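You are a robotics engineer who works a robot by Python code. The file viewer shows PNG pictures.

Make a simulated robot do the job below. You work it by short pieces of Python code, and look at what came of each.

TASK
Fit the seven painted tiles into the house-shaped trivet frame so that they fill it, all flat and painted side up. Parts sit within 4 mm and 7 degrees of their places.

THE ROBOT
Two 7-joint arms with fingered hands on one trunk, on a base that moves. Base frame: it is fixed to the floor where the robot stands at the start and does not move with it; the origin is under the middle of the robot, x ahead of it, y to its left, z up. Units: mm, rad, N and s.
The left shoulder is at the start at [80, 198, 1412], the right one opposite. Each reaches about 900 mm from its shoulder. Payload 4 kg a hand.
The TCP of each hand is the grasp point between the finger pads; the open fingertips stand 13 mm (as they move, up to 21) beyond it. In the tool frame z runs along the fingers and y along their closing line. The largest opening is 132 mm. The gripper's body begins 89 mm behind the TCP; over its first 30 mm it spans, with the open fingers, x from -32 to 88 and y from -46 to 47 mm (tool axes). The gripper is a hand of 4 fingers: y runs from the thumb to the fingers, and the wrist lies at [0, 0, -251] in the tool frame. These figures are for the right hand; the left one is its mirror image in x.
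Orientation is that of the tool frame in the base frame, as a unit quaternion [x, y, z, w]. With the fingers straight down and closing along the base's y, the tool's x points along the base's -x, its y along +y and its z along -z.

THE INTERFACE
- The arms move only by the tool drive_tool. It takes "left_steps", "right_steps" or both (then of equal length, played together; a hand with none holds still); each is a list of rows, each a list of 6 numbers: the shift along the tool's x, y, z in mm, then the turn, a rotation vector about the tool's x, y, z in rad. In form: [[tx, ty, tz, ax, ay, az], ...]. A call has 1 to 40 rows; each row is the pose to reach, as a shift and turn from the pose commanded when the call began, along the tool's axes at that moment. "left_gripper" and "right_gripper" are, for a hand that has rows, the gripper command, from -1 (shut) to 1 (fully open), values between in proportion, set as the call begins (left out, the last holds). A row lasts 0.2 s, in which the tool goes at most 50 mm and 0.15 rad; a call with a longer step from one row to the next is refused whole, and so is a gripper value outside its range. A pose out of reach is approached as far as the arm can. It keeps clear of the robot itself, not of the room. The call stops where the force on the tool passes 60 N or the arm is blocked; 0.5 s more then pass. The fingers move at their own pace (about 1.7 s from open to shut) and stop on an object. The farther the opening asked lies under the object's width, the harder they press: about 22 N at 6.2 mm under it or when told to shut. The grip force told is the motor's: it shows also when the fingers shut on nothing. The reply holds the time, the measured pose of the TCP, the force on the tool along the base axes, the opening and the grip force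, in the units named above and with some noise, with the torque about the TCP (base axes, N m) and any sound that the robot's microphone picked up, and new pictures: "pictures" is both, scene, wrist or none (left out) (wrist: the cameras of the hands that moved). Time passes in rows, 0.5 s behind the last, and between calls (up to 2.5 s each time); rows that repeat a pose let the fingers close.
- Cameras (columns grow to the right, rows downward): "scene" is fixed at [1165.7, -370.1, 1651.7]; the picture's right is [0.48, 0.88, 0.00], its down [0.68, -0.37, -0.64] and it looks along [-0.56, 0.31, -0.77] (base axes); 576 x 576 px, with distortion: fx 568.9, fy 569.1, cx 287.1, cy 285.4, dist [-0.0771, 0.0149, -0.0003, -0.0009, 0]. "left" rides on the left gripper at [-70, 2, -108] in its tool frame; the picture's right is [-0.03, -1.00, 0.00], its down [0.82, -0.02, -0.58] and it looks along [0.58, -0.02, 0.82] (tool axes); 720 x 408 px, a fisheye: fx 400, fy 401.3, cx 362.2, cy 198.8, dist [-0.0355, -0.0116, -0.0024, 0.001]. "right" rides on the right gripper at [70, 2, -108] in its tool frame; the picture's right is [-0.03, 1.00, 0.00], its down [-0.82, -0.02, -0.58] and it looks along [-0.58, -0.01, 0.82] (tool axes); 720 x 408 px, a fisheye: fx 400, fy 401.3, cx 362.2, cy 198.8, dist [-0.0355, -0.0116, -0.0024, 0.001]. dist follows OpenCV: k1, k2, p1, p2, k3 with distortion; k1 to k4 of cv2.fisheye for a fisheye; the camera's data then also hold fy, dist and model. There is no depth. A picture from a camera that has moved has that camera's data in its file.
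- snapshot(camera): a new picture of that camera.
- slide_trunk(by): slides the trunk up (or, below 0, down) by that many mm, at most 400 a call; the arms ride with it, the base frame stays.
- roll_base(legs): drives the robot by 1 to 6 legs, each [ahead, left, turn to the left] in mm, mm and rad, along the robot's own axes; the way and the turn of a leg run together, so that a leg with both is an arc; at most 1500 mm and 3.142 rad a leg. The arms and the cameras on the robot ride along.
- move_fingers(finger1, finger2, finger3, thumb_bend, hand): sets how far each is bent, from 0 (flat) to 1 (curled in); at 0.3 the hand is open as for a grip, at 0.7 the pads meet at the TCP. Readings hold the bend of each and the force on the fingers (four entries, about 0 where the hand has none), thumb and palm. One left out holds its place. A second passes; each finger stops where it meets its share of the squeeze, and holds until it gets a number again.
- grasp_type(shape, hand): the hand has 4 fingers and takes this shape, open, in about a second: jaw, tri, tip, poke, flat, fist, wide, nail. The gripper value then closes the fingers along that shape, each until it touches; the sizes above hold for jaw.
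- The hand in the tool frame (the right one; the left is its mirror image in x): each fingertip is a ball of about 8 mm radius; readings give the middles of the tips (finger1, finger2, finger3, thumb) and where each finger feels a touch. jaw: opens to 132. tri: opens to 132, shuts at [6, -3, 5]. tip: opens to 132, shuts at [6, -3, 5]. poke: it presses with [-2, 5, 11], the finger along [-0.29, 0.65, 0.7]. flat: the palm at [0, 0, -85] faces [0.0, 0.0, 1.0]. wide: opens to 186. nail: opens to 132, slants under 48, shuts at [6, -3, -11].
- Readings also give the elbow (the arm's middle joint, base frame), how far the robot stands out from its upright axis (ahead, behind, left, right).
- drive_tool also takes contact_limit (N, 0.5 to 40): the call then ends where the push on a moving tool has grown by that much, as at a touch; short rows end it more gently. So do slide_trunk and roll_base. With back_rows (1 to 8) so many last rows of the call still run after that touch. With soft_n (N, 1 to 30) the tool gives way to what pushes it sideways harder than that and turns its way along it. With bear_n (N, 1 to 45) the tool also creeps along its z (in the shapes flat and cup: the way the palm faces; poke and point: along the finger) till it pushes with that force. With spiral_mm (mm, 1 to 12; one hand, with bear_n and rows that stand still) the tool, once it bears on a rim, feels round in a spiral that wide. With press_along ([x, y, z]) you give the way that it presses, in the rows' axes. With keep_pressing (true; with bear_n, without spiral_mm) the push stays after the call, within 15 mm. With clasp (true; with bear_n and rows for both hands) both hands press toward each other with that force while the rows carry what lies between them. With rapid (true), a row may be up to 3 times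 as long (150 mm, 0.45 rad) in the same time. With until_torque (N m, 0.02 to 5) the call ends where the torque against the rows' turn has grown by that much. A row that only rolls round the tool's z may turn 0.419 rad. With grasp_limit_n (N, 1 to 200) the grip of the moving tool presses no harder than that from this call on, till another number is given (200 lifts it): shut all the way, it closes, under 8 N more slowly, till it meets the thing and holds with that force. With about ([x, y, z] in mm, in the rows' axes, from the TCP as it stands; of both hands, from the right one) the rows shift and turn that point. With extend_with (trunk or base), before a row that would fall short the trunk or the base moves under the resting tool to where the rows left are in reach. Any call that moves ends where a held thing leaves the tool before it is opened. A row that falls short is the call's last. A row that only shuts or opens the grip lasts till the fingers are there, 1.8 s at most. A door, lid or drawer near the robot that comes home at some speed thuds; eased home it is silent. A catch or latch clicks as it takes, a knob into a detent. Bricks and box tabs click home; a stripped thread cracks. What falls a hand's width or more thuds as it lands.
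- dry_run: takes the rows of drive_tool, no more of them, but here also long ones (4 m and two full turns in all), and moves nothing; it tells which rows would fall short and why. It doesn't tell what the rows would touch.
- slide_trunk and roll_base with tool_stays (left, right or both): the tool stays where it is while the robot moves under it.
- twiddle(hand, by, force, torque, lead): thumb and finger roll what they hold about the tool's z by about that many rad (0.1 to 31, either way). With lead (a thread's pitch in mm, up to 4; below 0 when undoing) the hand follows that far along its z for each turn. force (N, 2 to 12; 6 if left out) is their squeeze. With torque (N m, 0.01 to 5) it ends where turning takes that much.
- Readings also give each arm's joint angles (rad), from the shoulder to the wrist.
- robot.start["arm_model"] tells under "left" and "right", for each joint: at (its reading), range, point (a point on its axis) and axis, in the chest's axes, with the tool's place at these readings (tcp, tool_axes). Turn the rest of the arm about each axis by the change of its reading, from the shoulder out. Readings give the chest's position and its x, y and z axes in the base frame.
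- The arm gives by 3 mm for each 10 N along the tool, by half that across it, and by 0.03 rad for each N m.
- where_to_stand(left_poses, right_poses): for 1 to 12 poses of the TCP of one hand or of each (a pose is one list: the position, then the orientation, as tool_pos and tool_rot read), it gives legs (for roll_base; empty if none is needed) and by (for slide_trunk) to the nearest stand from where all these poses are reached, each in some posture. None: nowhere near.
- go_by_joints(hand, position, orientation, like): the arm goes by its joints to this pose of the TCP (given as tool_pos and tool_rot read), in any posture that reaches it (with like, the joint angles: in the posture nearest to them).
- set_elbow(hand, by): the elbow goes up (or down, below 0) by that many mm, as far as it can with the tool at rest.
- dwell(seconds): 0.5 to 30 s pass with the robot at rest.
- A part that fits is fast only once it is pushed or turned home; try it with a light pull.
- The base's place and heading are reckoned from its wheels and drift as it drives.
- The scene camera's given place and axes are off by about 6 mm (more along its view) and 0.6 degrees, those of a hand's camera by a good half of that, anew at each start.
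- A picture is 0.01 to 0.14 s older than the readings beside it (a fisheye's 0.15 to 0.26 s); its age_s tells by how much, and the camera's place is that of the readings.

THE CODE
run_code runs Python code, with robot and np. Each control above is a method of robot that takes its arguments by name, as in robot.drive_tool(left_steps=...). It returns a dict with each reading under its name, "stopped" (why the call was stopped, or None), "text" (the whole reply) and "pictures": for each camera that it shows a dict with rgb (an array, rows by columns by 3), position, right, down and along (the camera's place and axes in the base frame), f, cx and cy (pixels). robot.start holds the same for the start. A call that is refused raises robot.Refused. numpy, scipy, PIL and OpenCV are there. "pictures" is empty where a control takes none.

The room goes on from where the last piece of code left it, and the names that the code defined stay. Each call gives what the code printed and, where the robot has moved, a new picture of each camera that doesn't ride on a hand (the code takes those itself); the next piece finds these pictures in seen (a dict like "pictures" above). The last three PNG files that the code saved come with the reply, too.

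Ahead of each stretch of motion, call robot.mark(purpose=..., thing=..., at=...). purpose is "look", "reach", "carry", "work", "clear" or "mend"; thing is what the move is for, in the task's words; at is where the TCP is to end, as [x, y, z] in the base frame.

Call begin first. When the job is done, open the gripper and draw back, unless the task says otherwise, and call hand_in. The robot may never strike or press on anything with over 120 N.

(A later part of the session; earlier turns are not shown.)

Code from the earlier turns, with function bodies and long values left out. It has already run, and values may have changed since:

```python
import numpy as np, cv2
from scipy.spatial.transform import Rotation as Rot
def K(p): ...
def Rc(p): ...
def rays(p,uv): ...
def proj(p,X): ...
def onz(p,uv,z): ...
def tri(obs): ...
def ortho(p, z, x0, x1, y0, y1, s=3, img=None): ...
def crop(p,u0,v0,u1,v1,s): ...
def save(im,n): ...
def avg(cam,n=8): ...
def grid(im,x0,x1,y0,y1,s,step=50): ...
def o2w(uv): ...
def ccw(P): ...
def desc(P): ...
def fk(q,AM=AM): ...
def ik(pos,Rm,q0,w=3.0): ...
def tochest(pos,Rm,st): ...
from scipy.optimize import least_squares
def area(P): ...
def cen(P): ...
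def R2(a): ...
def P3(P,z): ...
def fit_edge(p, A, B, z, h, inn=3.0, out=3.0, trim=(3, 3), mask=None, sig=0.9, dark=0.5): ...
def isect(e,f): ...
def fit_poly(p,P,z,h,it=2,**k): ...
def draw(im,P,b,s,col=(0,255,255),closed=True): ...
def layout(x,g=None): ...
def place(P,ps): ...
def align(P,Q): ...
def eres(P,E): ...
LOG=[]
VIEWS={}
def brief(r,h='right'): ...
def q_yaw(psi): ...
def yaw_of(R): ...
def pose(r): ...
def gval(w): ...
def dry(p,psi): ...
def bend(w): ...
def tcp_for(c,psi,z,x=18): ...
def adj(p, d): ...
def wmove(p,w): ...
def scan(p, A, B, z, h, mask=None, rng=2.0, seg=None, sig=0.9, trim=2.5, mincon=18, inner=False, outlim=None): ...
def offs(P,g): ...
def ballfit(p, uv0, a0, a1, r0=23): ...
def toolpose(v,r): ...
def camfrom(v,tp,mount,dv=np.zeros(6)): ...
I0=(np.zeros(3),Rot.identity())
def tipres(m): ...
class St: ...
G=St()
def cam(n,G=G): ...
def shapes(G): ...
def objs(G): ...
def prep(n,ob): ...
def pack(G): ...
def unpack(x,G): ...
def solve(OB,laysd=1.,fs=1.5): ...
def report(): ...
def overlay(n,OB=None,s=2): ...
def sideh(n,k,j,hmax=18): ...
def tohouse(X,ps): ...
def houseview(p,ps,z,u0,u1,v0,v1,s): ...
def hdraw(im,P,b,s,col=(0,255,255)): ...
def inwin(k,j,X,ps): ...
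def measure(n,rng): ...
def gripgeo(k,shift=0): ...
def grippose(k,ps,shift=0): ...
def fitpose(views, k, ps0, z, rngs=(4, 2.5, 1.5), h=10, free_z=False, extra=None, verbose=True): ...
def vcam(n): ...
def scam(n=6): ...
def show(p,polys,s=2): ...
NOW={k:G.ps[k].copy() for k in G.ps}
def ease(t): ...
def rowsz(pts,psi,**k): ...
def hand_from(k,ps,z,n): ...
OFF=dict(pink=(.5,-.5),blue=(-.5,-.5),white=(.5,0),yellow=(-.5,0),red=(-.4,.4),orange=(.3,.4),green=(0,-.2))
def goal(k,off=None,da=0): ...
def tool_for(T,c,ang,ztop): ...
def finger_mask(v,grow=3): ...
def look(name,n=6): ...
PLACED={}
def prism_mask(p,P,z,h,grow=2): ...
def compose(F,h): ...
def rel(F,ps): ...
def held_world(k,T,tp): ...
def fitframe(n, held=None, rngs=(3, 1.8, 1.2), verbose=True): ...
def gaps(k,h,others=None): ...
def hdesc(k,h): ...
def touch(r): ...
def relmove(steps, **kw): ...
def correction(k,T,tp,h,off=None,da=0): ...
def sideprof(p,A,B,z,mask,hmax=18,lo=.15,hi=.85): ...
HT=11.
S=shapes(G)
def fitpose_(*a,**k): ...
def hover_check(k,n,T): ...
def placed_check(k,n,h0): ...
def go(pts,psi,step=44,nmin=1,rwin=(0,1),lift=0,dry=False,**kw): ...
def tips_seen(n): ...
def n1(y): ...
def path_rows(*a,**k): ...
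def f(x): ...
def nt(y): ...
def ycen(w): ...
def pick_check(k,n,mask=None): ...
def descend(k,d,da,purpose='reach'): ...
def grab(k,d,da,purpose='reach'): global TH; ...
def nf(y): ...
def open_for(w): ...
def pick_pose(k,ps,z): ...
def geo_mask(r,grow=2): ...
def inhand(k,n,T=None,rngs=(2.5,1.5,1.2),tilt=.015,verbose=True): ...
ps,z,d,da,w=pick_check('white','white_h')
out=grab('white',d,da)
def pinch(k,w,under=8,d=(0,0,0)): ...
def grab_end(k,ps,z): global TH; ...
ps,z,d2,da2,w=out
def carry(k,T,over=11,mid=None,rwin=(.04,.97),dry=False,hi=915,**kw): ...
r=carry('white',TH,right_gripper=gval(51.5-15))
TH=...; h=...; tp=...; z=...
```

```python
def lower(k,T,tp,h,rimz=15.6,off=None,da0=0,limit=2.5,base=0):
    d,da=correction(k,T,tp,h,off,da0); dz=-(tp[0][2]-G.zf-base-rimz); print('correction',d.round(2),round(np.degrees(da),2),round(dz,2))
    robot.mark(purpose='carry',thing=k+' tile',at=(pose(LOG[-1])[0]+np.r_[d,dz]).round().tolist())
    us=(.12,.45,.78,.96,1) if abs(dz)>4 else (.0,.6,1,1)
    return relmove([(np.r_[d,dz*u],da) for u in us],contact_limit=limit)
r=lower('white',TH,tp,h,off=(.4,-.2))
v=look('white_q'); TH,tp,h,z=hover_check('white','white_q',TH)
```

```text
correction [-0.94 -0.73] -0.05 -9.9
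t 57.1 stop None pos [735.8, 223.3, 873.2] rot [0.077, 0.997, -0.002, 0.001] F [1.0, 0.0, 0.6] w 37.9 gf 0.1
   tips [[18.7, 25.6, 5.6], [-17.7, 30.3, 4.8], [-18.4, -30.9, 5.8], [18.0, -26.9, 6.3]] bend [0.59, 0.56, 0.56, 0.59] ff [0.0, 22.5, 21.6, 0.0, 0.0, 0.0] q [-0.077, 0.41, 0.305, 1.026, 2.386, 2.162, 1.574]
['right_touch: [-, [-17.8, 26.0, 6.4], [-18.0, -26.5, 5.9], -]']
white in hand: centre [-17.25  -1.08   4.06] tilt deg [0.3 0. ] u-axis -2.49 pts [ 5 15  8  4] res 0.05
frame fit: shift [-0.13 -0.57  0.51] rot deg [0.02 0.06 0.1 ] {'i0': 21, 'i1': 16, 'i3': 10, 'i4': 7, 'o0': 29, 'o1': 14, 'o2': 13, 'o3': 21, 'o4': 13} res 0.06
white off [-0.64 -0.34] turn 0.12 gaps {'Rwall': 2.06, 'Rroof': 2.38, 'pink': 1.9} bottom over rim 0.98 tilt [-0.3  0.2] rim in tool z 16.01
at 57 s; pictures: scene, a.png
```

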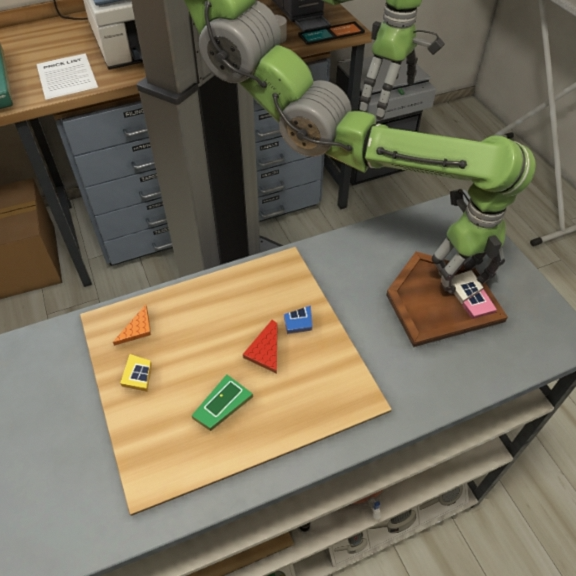

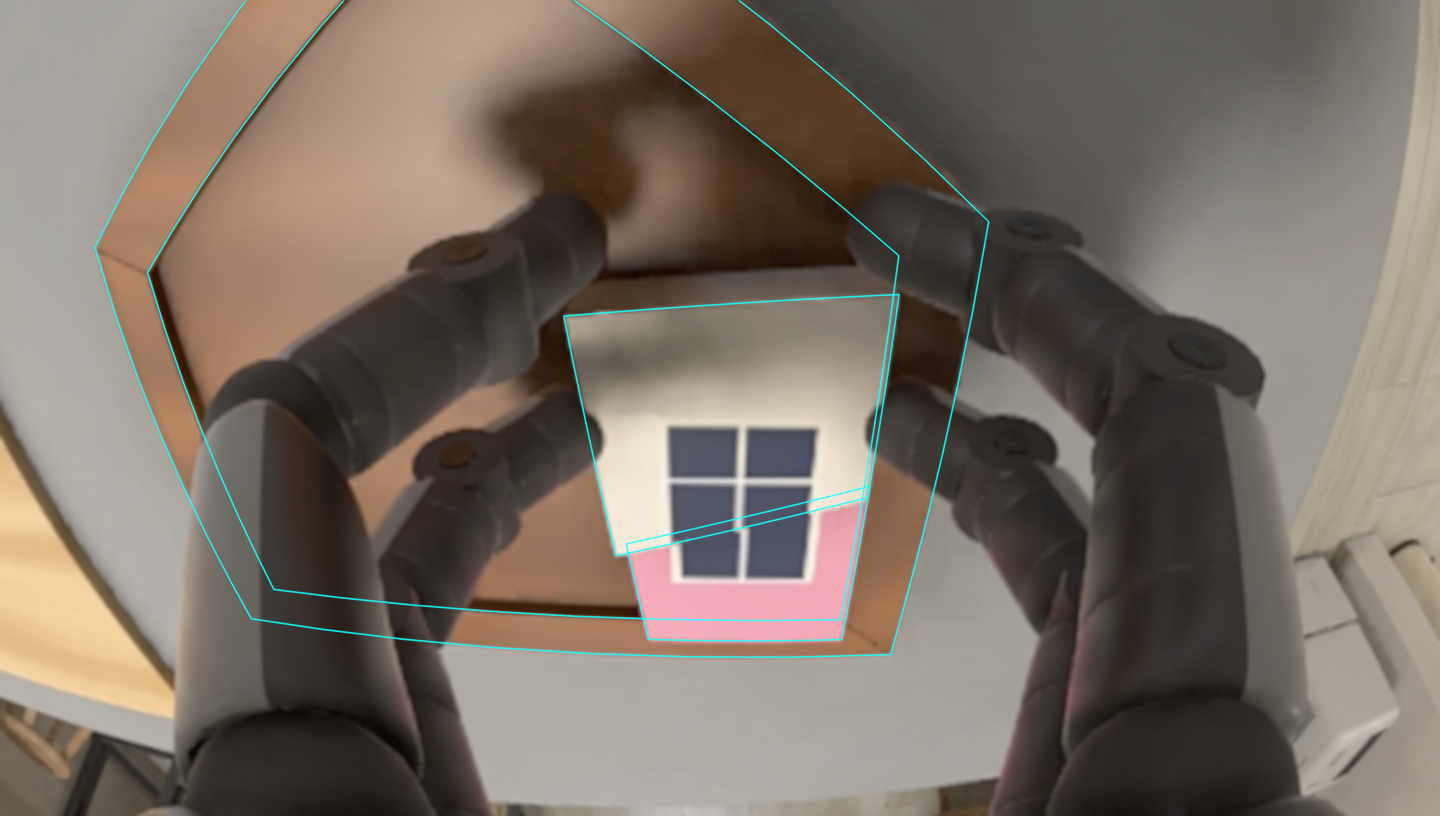

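```python
r=lower('white',TH,tp,h,rimz=14.8,off=(.45,-.4),limit=2)
v=look('white_r'); TH,tp,h,z=hover_check('white','white_r',TH)
```

```text
correction [0.29 1.09] -0.12 -1.21
t 58.0 stop stopped in row 2 (right hand): the force on the tool changed by as much as was asked; the commanded pose now lies on the row's line, as far along as the tool got pos [737.0, 224.1, 874.0] rot [0.082, 0.997, 0.0, 0.001] F [-0.4, -0.1, 0.5] w 37.9 gf 0.0
   tips [[18.7, 25.6, 5.6], [-17.8, 29.9, 5.4], [-18.4, -30.9, 5.8], [18.0, -26.9, 6.3]] bend [0.59, 0.57, 0.56, 0.59] ff [0.0, 23.0, 22.5, 0.1, 0.1, 0.1] q [-0.077, 0.417, 0.3, 1.021, 2.388, 2.159, 1.587]
['right_touch: [-, [-18.0, 25.7, 6.0], [-18.1, -25.7, 5.3], -]']
white in hand: centre [-17.16  -1.28   3.92] tilt deg [0.  0.2] u-axis -2.46 pts [ 5 15  8  4] res 0.05
frame fit: shift [-0.36  0.56 -1.11] rot deg [0.01 0.08 0.04] {'i0': 22, 'i1': 17, 'i3': 10, 'i4': 7, 'o0': 28, 'o1': 14, 'o2': 13, 'o3': 21, 'o4': 13} res 0.05
white off [ 0.57 -0.44] turn -0.42 gaps {'Rwall': 0.69, 'Rroof': 1.75, 'pink': 1.22} bottom over rim 0.54 tilt [-0.   0.2] rim in tool z 15.45
at 58 s; pictures: scene, a.png
```

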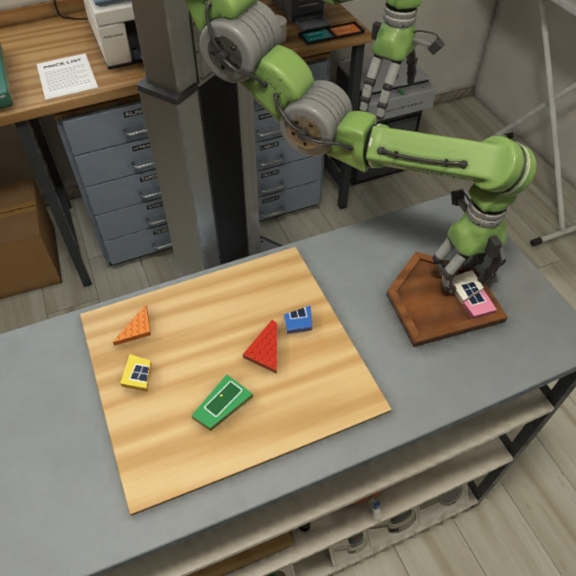

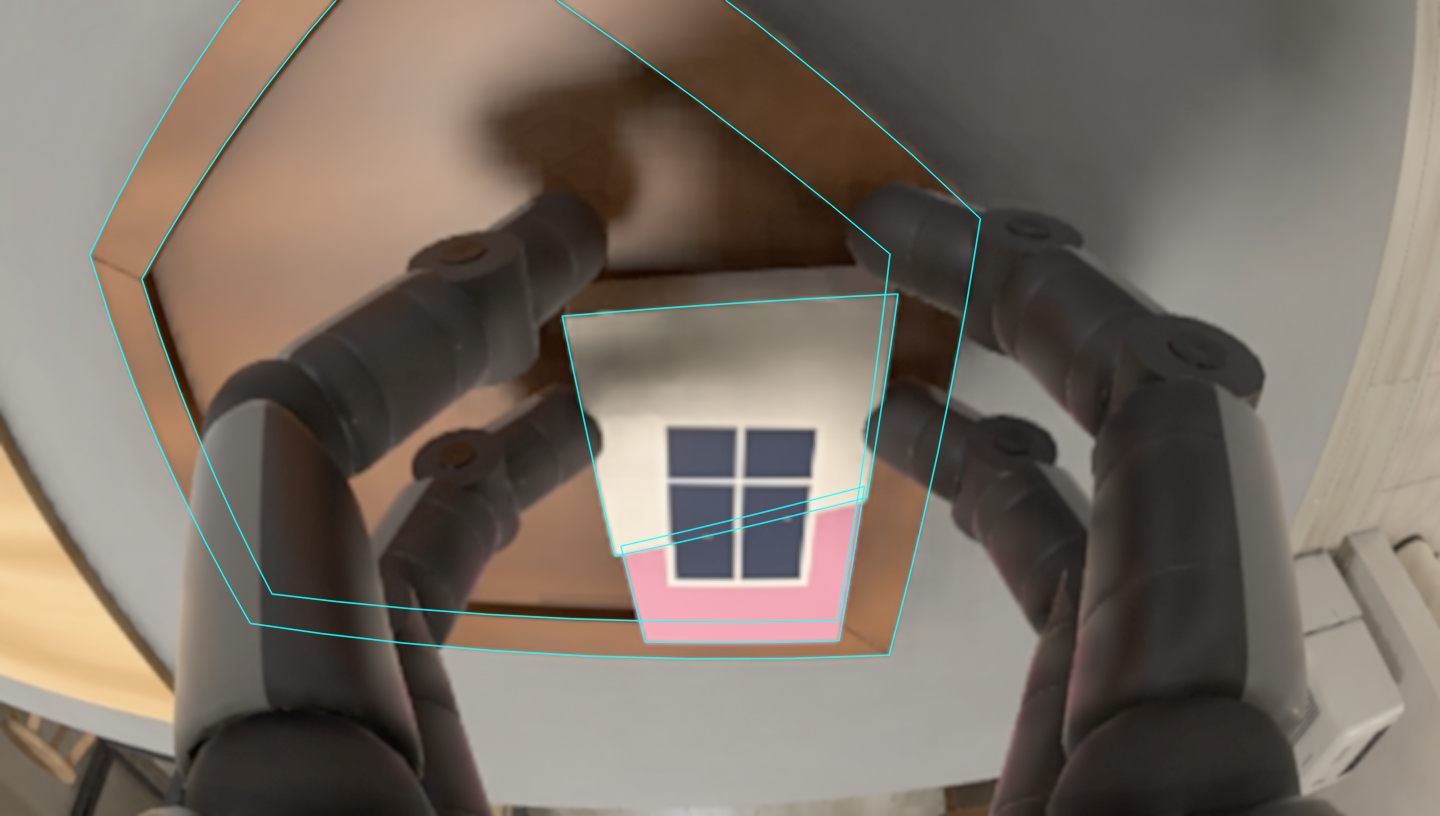

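```python
def release(k,wopen,h):
    robot.mark(purpose='clear',thing=k+' tile',at=pose(LOG[-1])[0].round().tolist())
    r=robot.drive_tool(right_steps=[[0,0,0,0,0,0]]*3,right_gripper=gval(wopen)); brief(r); print(touch(r))
    v=look(k+'_s'); return placed_check(k,k+'_s',h)
tp=release('white',60,h)
```

```text
t 61.6 stop None pos [737.1, 224.0, 874.1] rot [0.082, 0.997, -0.001, 0.001] F [-0.1, 0.6, -0.4] w 58.9 gf 0.1
   tips [[18.1, 38.1, 5.2], [-18.1, 36.9, 5.2], [-17.4, -37.5, 5.1], [18.0, -37.9, 6.0]] bend [0.52, 0.52, 0.52, 0.52] ff [0.0, 0.1, 0.0, 0.0, 0.0, 0.1] q [-0.077, 0.419, 0.3, 1.021, 2.388, 2.159, 1.587]
[]
frame fit: shift [-0.37  0.52 -0.98] rot deg [0.02 0.11 0.09] {'i0': 22, 'i1': 20, 'i3': 11, 'i4': 6, 'o0': 29, 'o1': 18, 'o2': 13, 'o3': 21, 'o4': 10} res 0.05
white in hand: centre [-17.32  -0.92   8.29] tilt deg [-0.3  0.1] u-axis -2.43 pts [12 16 15  4] res 0.05
  free fit: white off [ 0.88 -0.74] turn -0.35 gaps {'Rwall': 0.41, 'Rroof': 1.78, 'pink': 0.87} top 7.35 tilt [0.3 0.2]
white off [ 0.87 -1.  ] turn -0.47 gaps {'Rwall': 0.37, 'Rroof': 2.01, 'pink': 0.58}
at 62 s; pictures: scene, a.png
```

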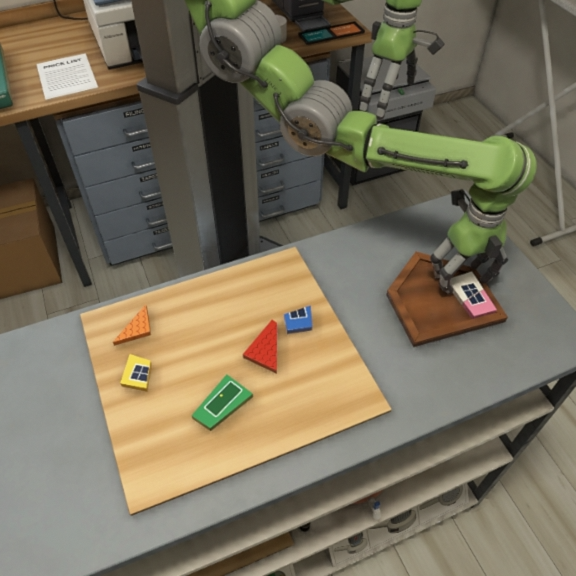

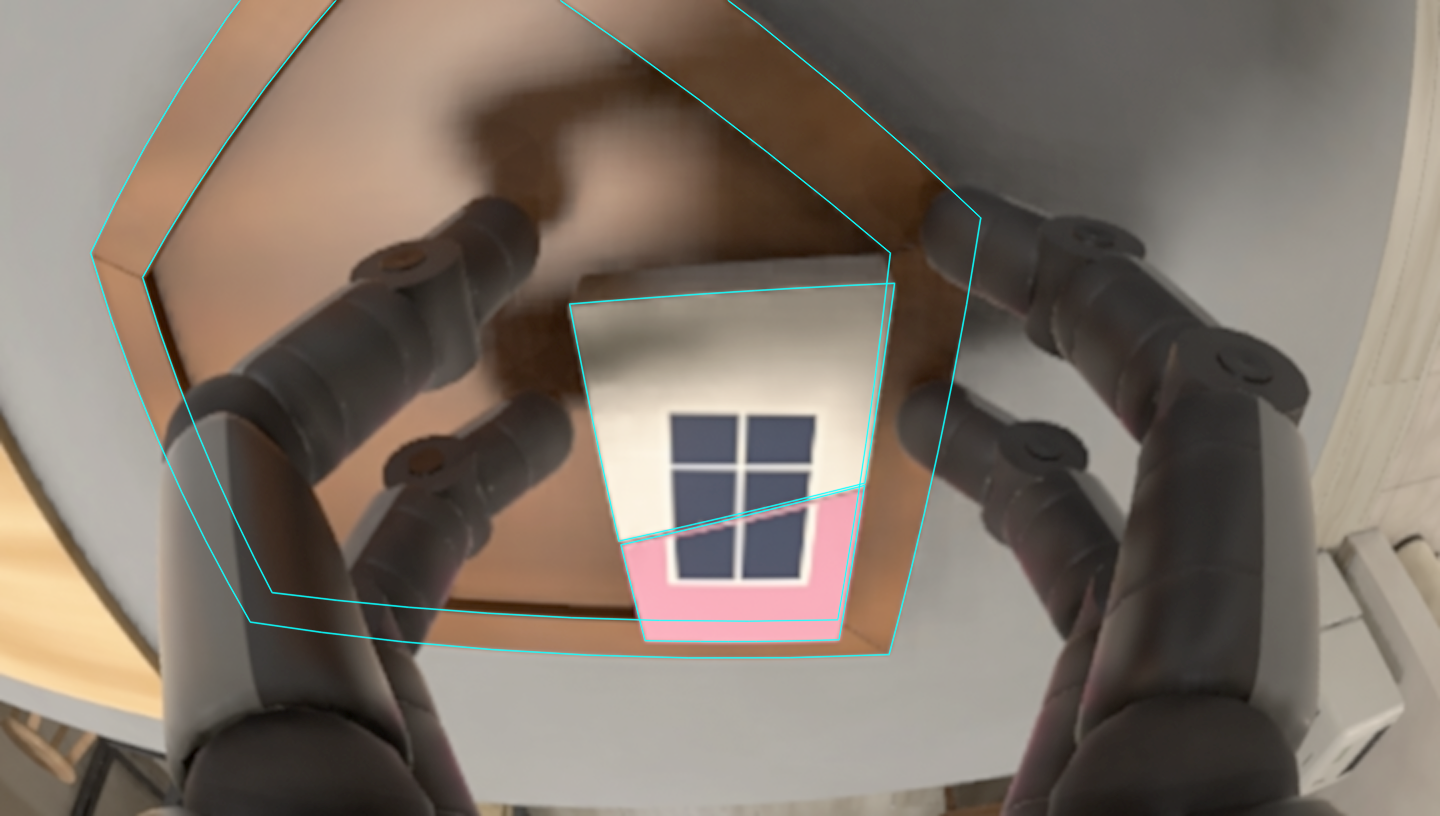

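```python
TOP=7.35; PLACED['white']=PLACED['white']+[0,.25,0]
sc=scam()
for k in ['orange','yellow','green','red','blue']:
    c=cen(place(S[k],NOW[k])); ps,_=fitpose_([(sc,None,.7)],k,NOW[k],G.zt); print('   was',c.round(2),round(np.degrees(NOW[k][2]),2))
def ptdist(P,q):
    return min(np.linalg.norm(q-(a+(b-a)*np.clip((q-a)@(b-a)/((b-a)@(b-a)),0,1))) for a,b in zip(P,np.roll(P,-1,0)))
def room(k,wopen,others):
    t,psi,w=pick_pose(k,NOW[k],G.zt); b=(t[0]-90,t[0]+90,t[1]-90,t[1]+90); im=ortho(sc,G.zt,*b,s=5)
    for x in (18,-18):
        for y in (1,-1):
            q=(t+q_yaw(psi).apply([x,y*(wopen/2+8),0]))[:2]; cv2.circle(im,(int((b[3]-q[1])*5),int((b[1]-q[0])*5)),40,(255,255,255),1)
            print(x,y,{o:round(ptdist(place(S[o],NOW[o]),q)-8,1) for o in others})
    save(im,'a.png')
room('orange',35.4+11,['orange','yellow'])
```

```text
orange centre [ 554.59 -335.07] ang 161.79 z 858.96 pts [6 5 3] res 0.26
   was [ 554.49 -335.29] 161.89
yellow centre [ 641.81 -365.  ] ang 140.55 z 858.96 pts [2 3 3 0] res 0.07
   was [ 641.77 -364.92] 140.65
green centre [ 754.64 -263.21] ang -157.37 z 858.96 pts [7 2 7 2] res 0.11
   was [ 754.7  -263.32] -157.29
red centre [ 695.54 -157.48] ang -66.77 z 858.96 pts [1 6 4 6] res 0.2
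   was [ 695.64 -156.73] -66.98
blue centre [673.29 -80.29] ang 72.21 z 858.96 pts [2 3 2 0] res 0.13
   was [673.34 -80.2 ] 72.1
18 1 {'orange': np.float64(17.7), 'yellow': np.float64(62.4)}
18 -1 {'orange': np.float64(17.7), 'yellow': np.float64(-0.0)}
-18 1 {'orange': np.float64(5.1), 'yellow': np.float64(71.1)}
-18 -1 {'orange': np.float64(5.1), 'yellow': np.float64(27.2)}
at 62 s; pictures: a.png
```

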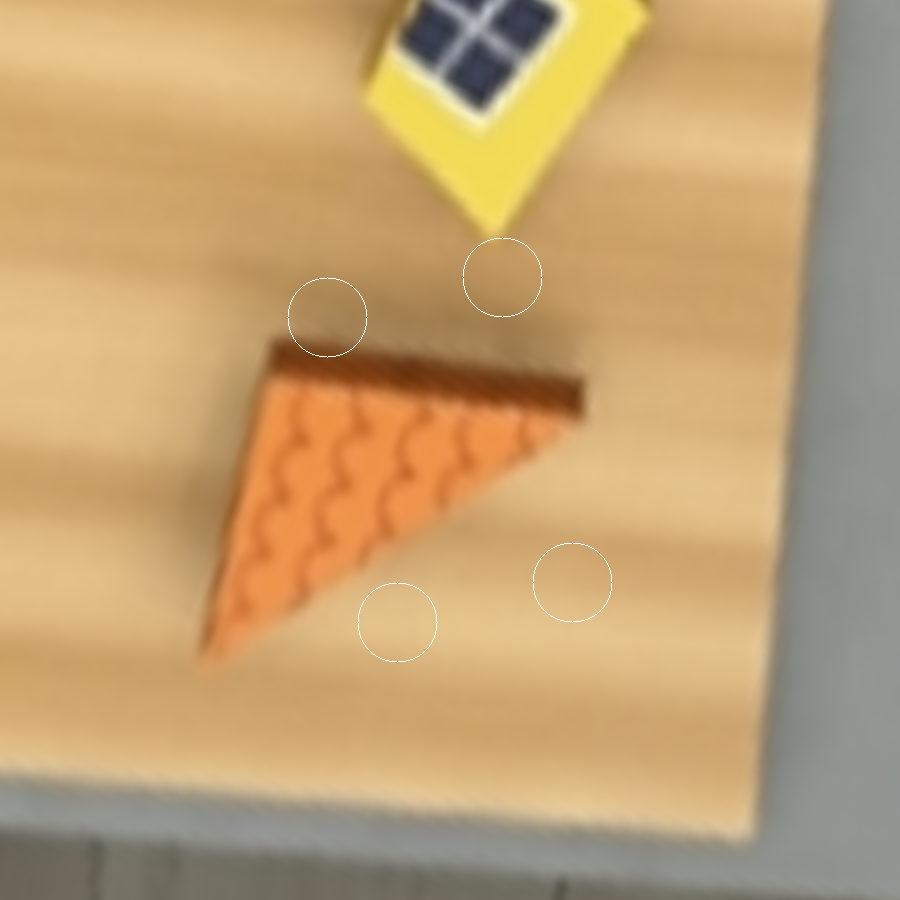

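```python
def reach(k,wextra=12,hover=26,mid=None,xoff=0,dry=False):
    tgt,psi,w=pick_pose(k,NOW[k],G.zt); tgt=tgt+[0,0,hover]+q_yaw(psi).apply([xoff,0,0]); p0=pose(LOG[-1])[0]
    mid=np.r_[(p0[:2]+tgt[:2])/2+[25,-10],918] if mid is None else mid; u=(p0-tgt)*[1,1,0]; u/=np.linalg.norm(u)
    pts=[p0+[0,0,55],mid,tgt+u*10+[0,0,35],tgt]
    if dry: return go(pts,psi,lift=12,rwin=(.04,.97),dry=True)
    robot.mark(purpose='reach',thing=k+' tile',at=tgt.round().tolist())
    return pts,psi,w
reach('orange',xoff=8,mid=(720,-100,918),dry=True)
```

```text
22 every row is in reach [[737.0, 224.0, 886.0], [736.0, 214.0, 897.0], [734.0, 187.0, 905.0], [729.0, 150.0, 911.0], [722.0, 112.0, 914.0], [715.0, 74.0, 916.0], [707.0, 37.0, 917.0], [699.0, -0.0, 918.0], [689.0, -37.0, 918.0], [679.0, -74.0, 919.0], [668.0, -111.0, 918.0], [656.0, -147.0, 918.0], [643.0, -183.0, 917.0], [629.0, -219.0, 915.0], [615.0, -254.0, 913.0], [600.0, -289.0, 910.0], [584.0, -324.0, 906.0], [572.0, -347.0, 900.0], [566.0, -359.0, 894.0], [564.0, -362.0, 890.0], [564.0, -363.0, 889.0], [564.0, -363.0, 889.0]]
at 62 s; pictures: scene
```

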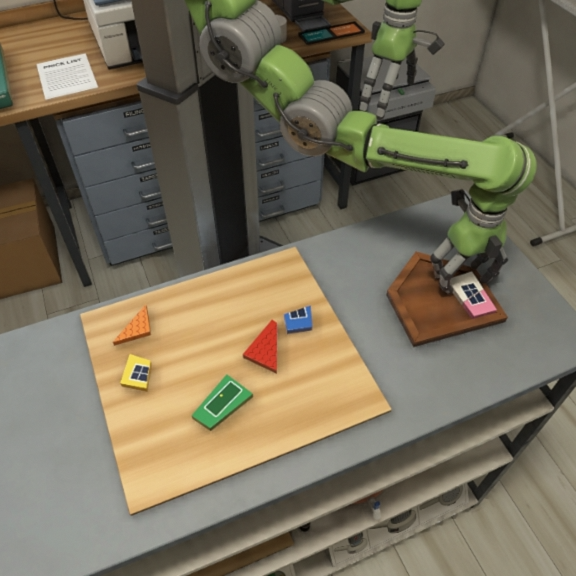

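```python
pts,psi,w=reach('orange',xoff=8,mid=(720,-100,918))
r=go(pts,psi,lift=12,rwin=(.04,.97))
v=look('orange_h'); ps,z,d,da,w=pick_check('orange','orange_h')
p=vcam('orange_h'); fitpose_([(p,finger_mask(p),1.)],'orange',NOW['orange'],G.zt+.7)
```

```text
t 66.8 stop None pos [565.6, -362.5, 886.9] rot [0.783, -0.623, -0.001, 0.0] F [-0.5, 0.0, -0.2] w 59.0 gf 0.1
   tips [[18.1, 38.1, 5.2], [-18.1, 36.9, 5.2], [-17.4, -37.5, 5.1], [18.0, -37.9, 6.0]] bend [0.52, 0.52, 0.52, 0.52] ff [0.1, 0.0, 0.0, 0.0, 0.1, 0.0] q [1.393, -0.384, 1.161, 0.988, 2.365, 2.203, -1.868]
expected [ 554.49 -335.29]
orange centre [ 554.4  -333.73] ang 161.77 z 857.63 pts [22 16 16] res 0.09
to go [ -3.33   7.94 -24.96] yaw -0.21 w 35.4
orange centre [ 554.69 -335.38] ang 161.68 z 859.65 pts [22 17 16] res 0.29
at 67 s; pictures: scene, a.png
```

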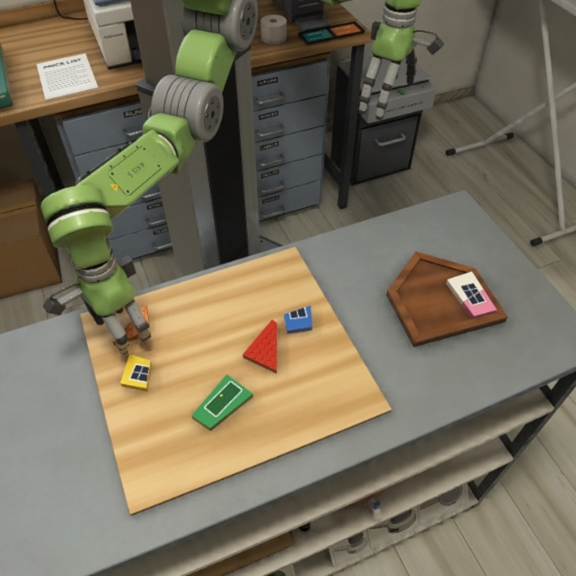

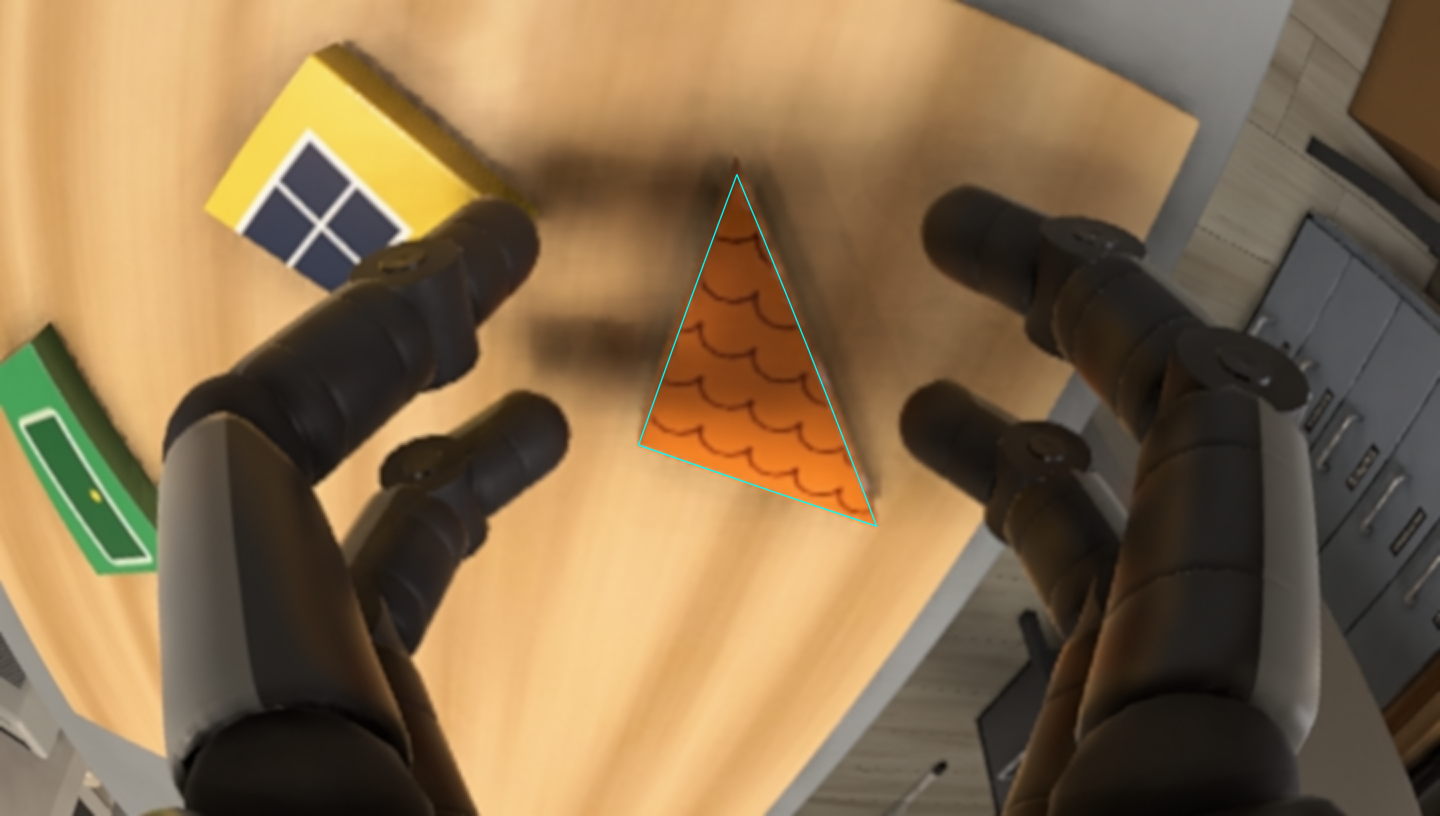

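```python
m=finger_mask(p)
for k in ['yellow','green']: fitpose_([(p,m,1.)],k,NOW[k],G.zt,free_z=True)
def rawpoly(p,k,ps,z,mask):
    P=place(S[k],ps); E=[]
    for j in range(len(P)):
        pts=np.array([onz(p,uv,z)[0,:2] for uv,sd,e in scan(p,P[j],P[(j+1)%len(P)],z,HT,mask=mask,rng=1.5,sig=1.,mincon=14) if not inwin(k,j,onz(p,uv,z),ps)])
        t=P[(j+1)%len(P)]-P[j]; t/=np.linalg.norm(t); n=np.array([t[1],-t[0]])
        if len(pts)<3: print(j,'few'); continue
        s=(pts-P[j])@t; e=(pts-P[j])@n; print(j,len(pts),e.round(2).tolist())
ps0,_=fitpose_([(p,m,1.)],'orange',NOW['orange'],G.zt+.7,verbose=False); rawpoly(p,'orange',ps0,G.zt+.7,m)
save(crop(p,290,70,460,275,7),'a.png')
```

```text
yellow centre [ 641.3  -364.59] ang 140.75 z 859.77 pts [ 0 12 11  1] res 0.04
green centre [ 754.8  -262.72] ang -157.12 z 858.18 pts [13  1 11  3] res 0.1
0 22 [-0.1, -0.26, -0.42, -0.48, -0.53, -0.41, -0.28, -0.53, -0.31, -0.3, -0.18, -0.29, -0.53, -0.6, -0.49, -0.53, -0.54, -0.67, -0.91, -0.48, -0.43, -0.33]
1 17 [-0.64, -0.41, -0.19, -0.39, 0.01, -0.34, -0.41, -0.1, 0.01, -0.1, -0.18, -0.26, 0.01, -0.27, -0.29, -0.05, 0.04]
2 16 [-0.01, -0.01, -0.05, -0.04, -0.08, -0.07, -0.02, -0.01, 0.05, 0.06, -0.12, -0.25, -0.1, -0.47, -0.41, -0.12]
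at 67 s; pictures: a.png
```

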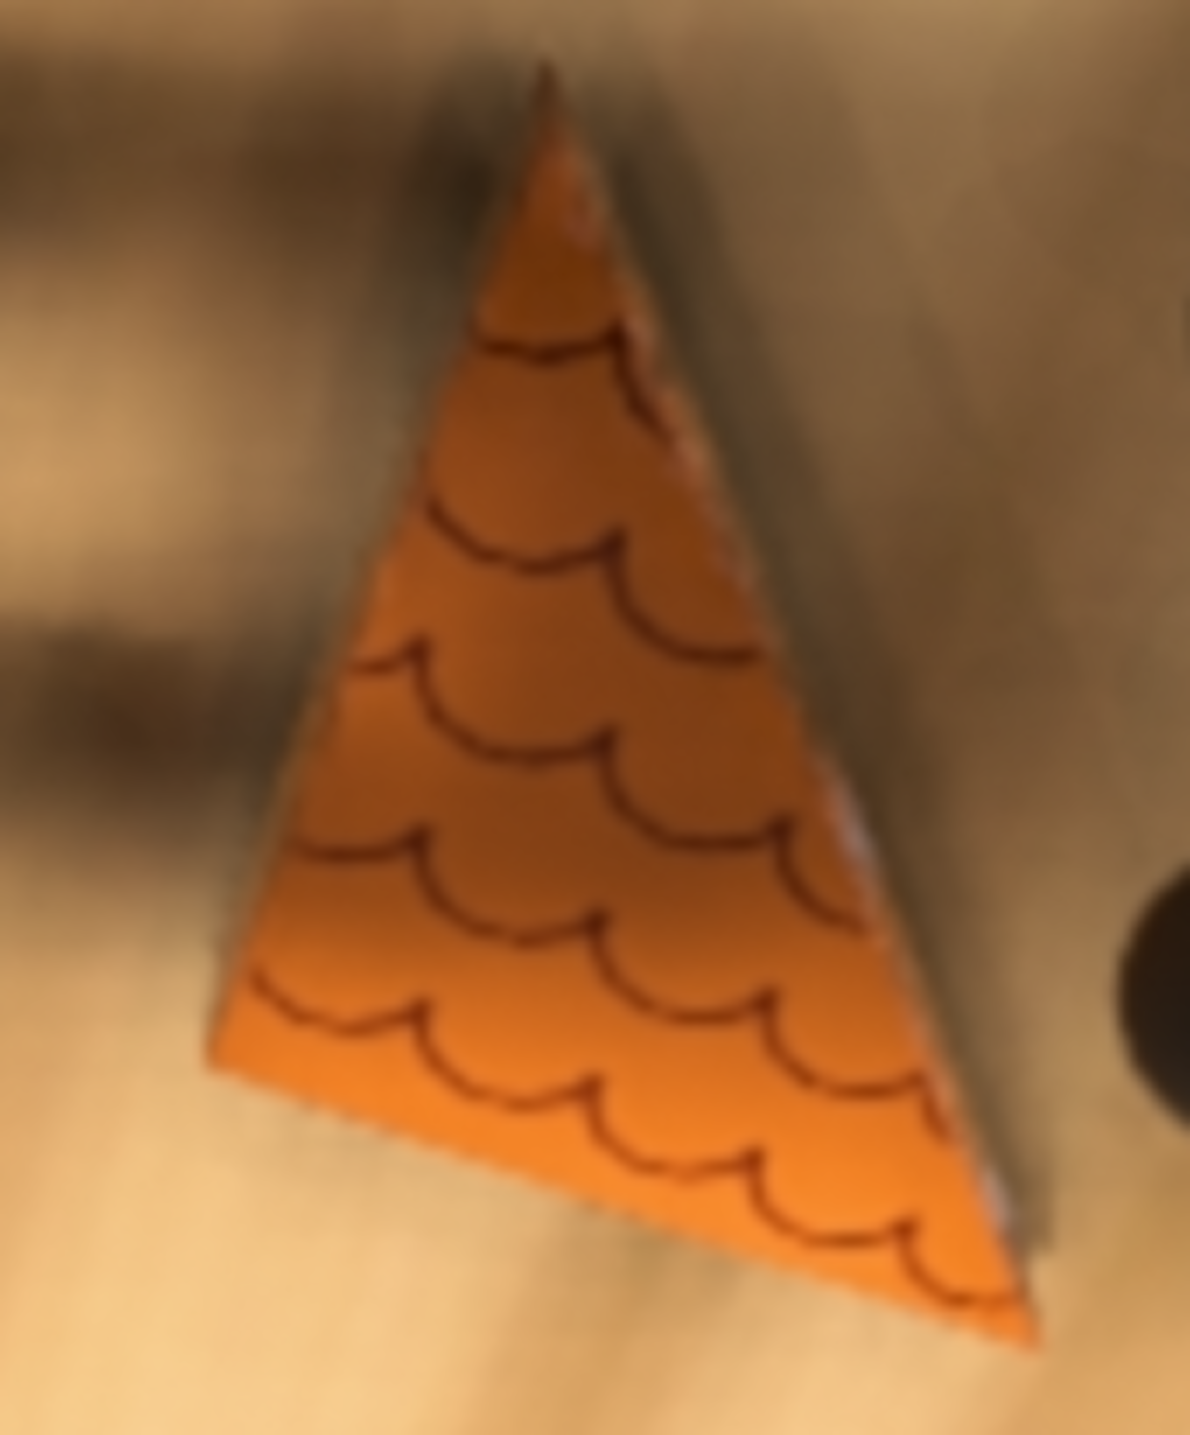

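```python
_shapes=shapes
def shapes(G):
    S=_shapes(G); S['orange']=offs(S['orange'],-.27); return S
S=shapes(G)
ps,z,d,da,w=pick_check('orange','orange_h')
p0,R0_=pose(LOG[-1]); yv=R0_.apply([0,1,0]); dd=d+yv*.6+[0,0,-.2]; xv=R0_.apply([1,0,0]); dl=np.r_[dd[:2],0]; dv=np.r_[0,0,dd[2]]
robot.mark(purpose='reach',thing='orange tile',at=(p0+dd).round().tolist())
r=relmove([(dl+xv*8+dv*.12,da),(dl+xv*8+dv*.35,da),(dl+xv*7.5+dv*.6,da),(dl+xv*5.5+dv*.85,da),(dl+xv*2.5+dv*.98,da),(dl+xv*.4+dv,da),(dl+dv,da)],right_gripper=gval(w+6))
v=look('orange_d'); out=pick_check('orange','orange_d'); p=vcam('orange_d'); fitpose_([(p,finger_mask(p),1.)],'yellow',NOW['yellow'],G.zt,free_z=True)
```

```text
expected [ 554.53 -335.24]
orange centre [ 554.8 -335.1] ang 161.76 z 859.64 pts [22 16 16] res 0.09
to go [ -2.98   6.55 -22.95] yaw -0.22 w 34.9
t 68.4 stop None pos [561.7, -355.5, 863.2] rot [0.781, -0.625, -0.001, -0.001] F [0.5, 0.5, -0.1] w 41.4 gf 0.0
   tips [[18.4, 28.4, 5.2], [-18.2, 27.7, 5.7], [-18.0, -27.7, 4.8], [17.6, -28.2, 5.7]] bend [0.58, 0.58, 0.58, 0.57] ff [0.1, 0.0, 0.0, 0.1, 0.0, 0.1] q [1.388, -0.391, 1.101, 1.009, 2.409, 2.129, -1.819]
[]
expected [ 554.53 -335.24]
orange centre [ 554.74 -334.31] ang 161.63 z 860.69 pts [19 13 18] res 0.06
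to go [0.03 0.36 0.89] yaw -0.15 w 34.9
yellow centre [ 641.06 -363.64] ang 140.61 z 860.49 pts [ 0 13 12  1] res 0.02
at 68 s; pictures: scene, a.png
```

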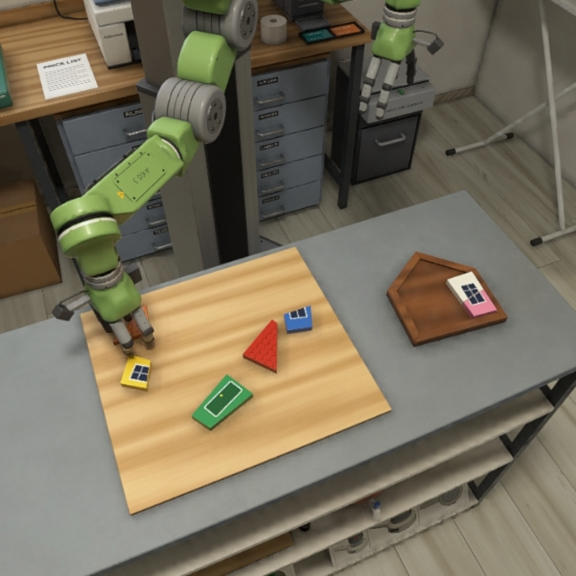

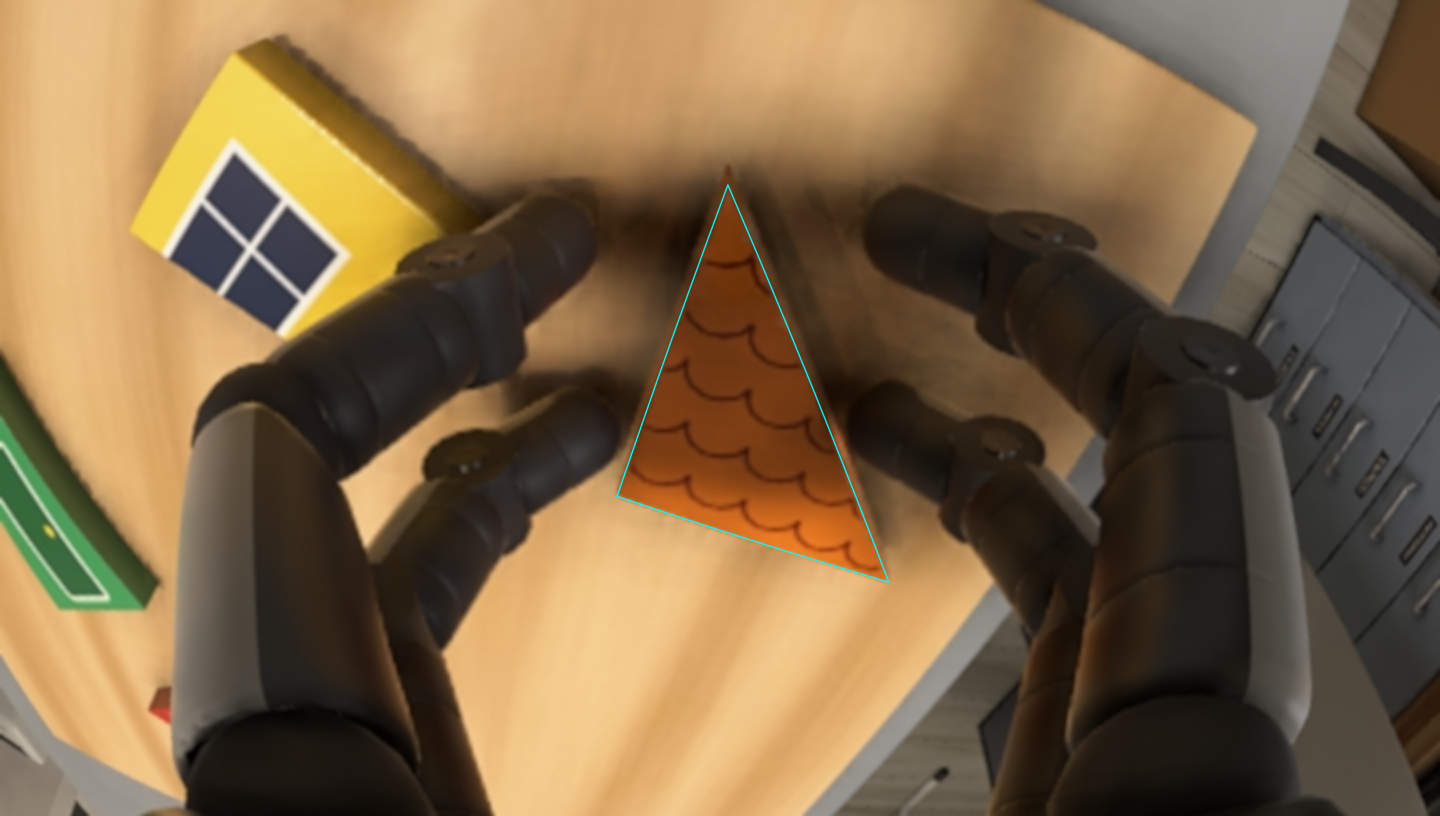

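```python
ps,z,d2,da2,w=out
pinch('orange',w,under=10,d=(0,0,.6)); grab_end('orange',ps,z)
```

```text
t 70.5 stop None pos [561.6, -356.1, 864.3] rot [0.781, -0.625, -0.002, -0.001] F [0.9, -0.2, 2.1] w 24.8 gf 0.0
   tips [[17.5, 20.6, 5.0], [-17.7, 22.7, 6.5], [-18.3, -23.6, 5.9], [18.5, -21.4, 5.4]] bend [0.62, 0.6, 0.6, 0.62] ff [0.0, 3.5, 4.2, 0.0, 0.0, 0.0] q [1.389, -0.391, 1.105, 1.007, 2.407, 2.135, -1.822]
['right_touch: [-, [-21.1, 17.8, 6.4], [-19.7, -18.0, 5.8], -]']
orange in hand: centre [-20.69   3.12   4.03] tilt deg [-0.2 -0. ] u-axis -30.8 pts [17 12 18] res 0.05
at 71 s; pictures: scene, a.png
```

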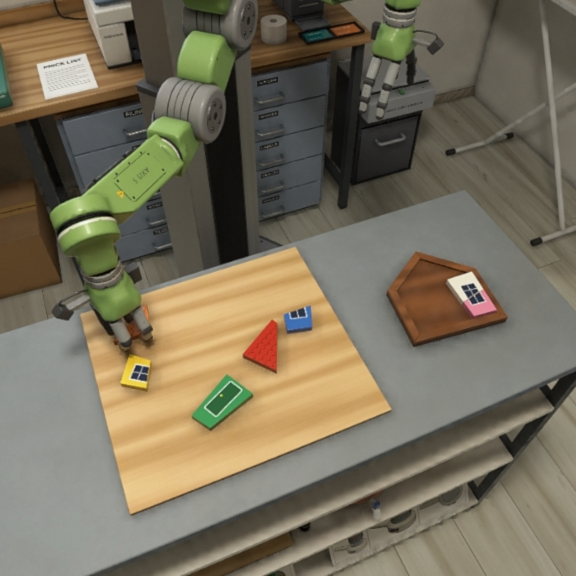

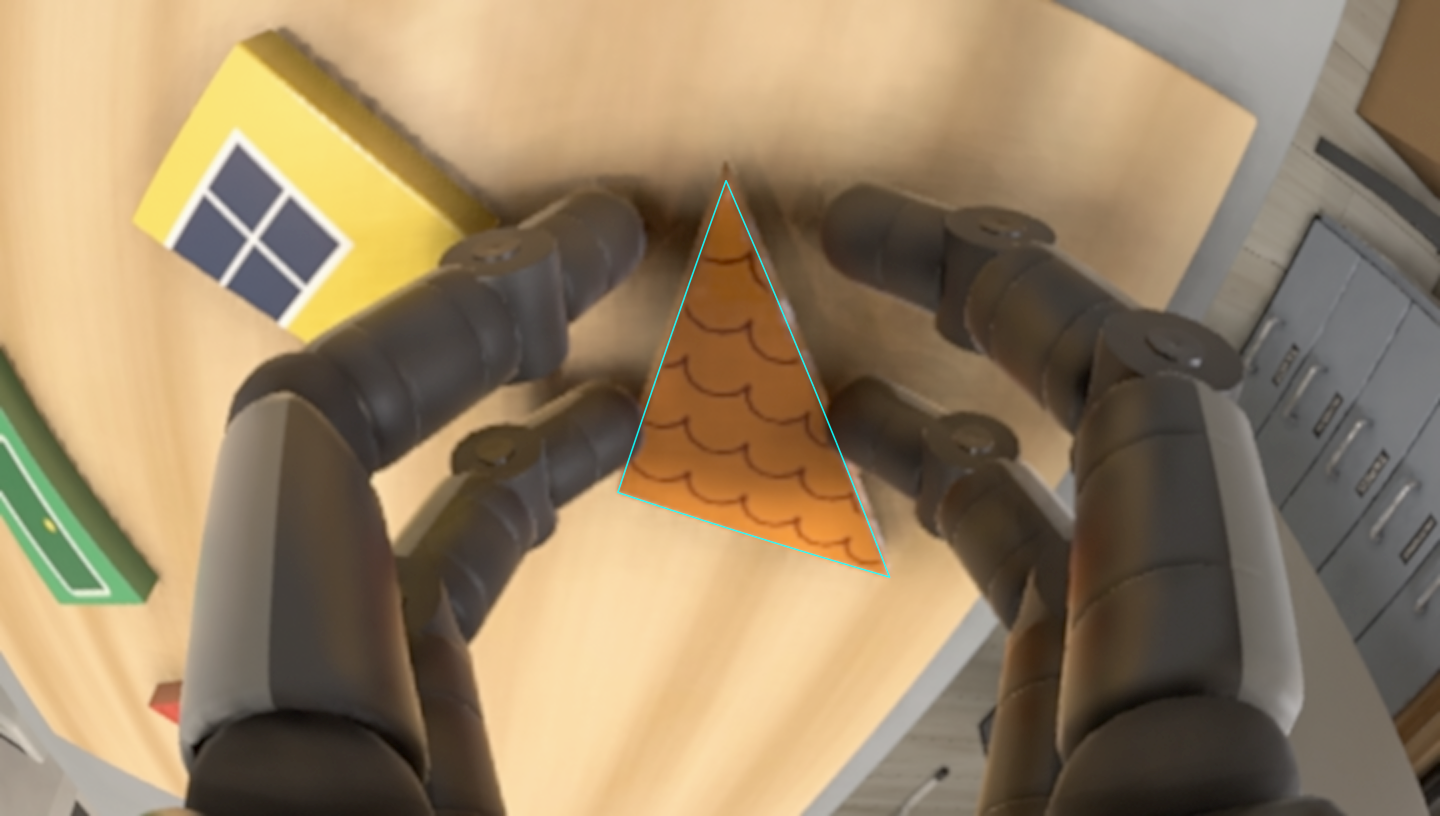

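```python
OFF.update(orange=(.6,0.))
carry('orange',TH,mid=(725,-100,915),dry=True)
r=carry('orange',TH,mid=(725,-100,915))
v=look('orange_p')
if not r['stopped']: TH,tp,h,z=hover_check('orange','orange_p',TH)
```

```text
20 every row is in reach [[562.0, -356.0, 869.0], [566.0, -349.0, 883.0], [579.0, -324.0, 895.0], [597.0, -287.0, 903.0], [613.0, -249.0, 908.0], [627.0, -210.0, 911.0], [640.0, -170.0, 913.0], [651.0, -130.0, 915.0], [661.0, -90.0, 916.0], [669.0, -49.0, 916.0], [676.0, -8.0, 916.0], [682.0, 33.0, 915.0], [686.0, 74.0, 913.0], [688.0, 115.0, 910.0], [688.0, 157.0, 905.0], [688.0, 185.0, 898.0], [687.0, 199.0, 889.0], [687.0, 202.0, 884.0], [687.0, 202.0, 884.0], [687.0, 202.0, 883.0]]
t 75.8 stop None pos [685.4, 204.2, 881.8] rot [-0.171, 0.985, -0.003, -0.001] F [0.2, -0.2, -0.3] w 25.2 gf 0.1
   tips [[17.5, 20.6, 5.0], [-17.8, 21.0, 6.2], [-18.4, -21.4, 5.8], [18.5, -21.4, 5.4]] bend [0.62, 0.62, 0.61, 0.62] ff [0.1, 13.1, 13.2, 0.0, 0.0, 0.0] q [-0.105, 0.154, 0.496, 1.183, 2.283, 2.321, 1.004]
['right_touch: [-, [-20.5, 17.1, 5.5], [-20.4, -17.8, 5.4], -]']
orange in hand: centre [-21.93   3.     3.6 ] tilt deg [-0.1  0.3] u-axis -30.84 pts [16  8 18] res 0.06
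frame fit: shift [ 0.25 -0.34  0.37] rot deg [ 0.02 -0.03 -0.02] {'i0': 26, 'i1': 1, 'i3': 3, 'i4': 8, 'o0': 5, 'o1': 18, 'o2': 13, 'o3': 35, 'o4': 23} res 0.09
orange off [3.44 0.46] turn 0.24 gaps {'Rwall': -0.28, 'Rroof': -0.97, 'Lroof': 4.79, 'white': 2.3} bottom over rim 9.19 tilt [-0.   0.6] rim in tool z 23.85
at 76 s; pictures: scene, a.png
```

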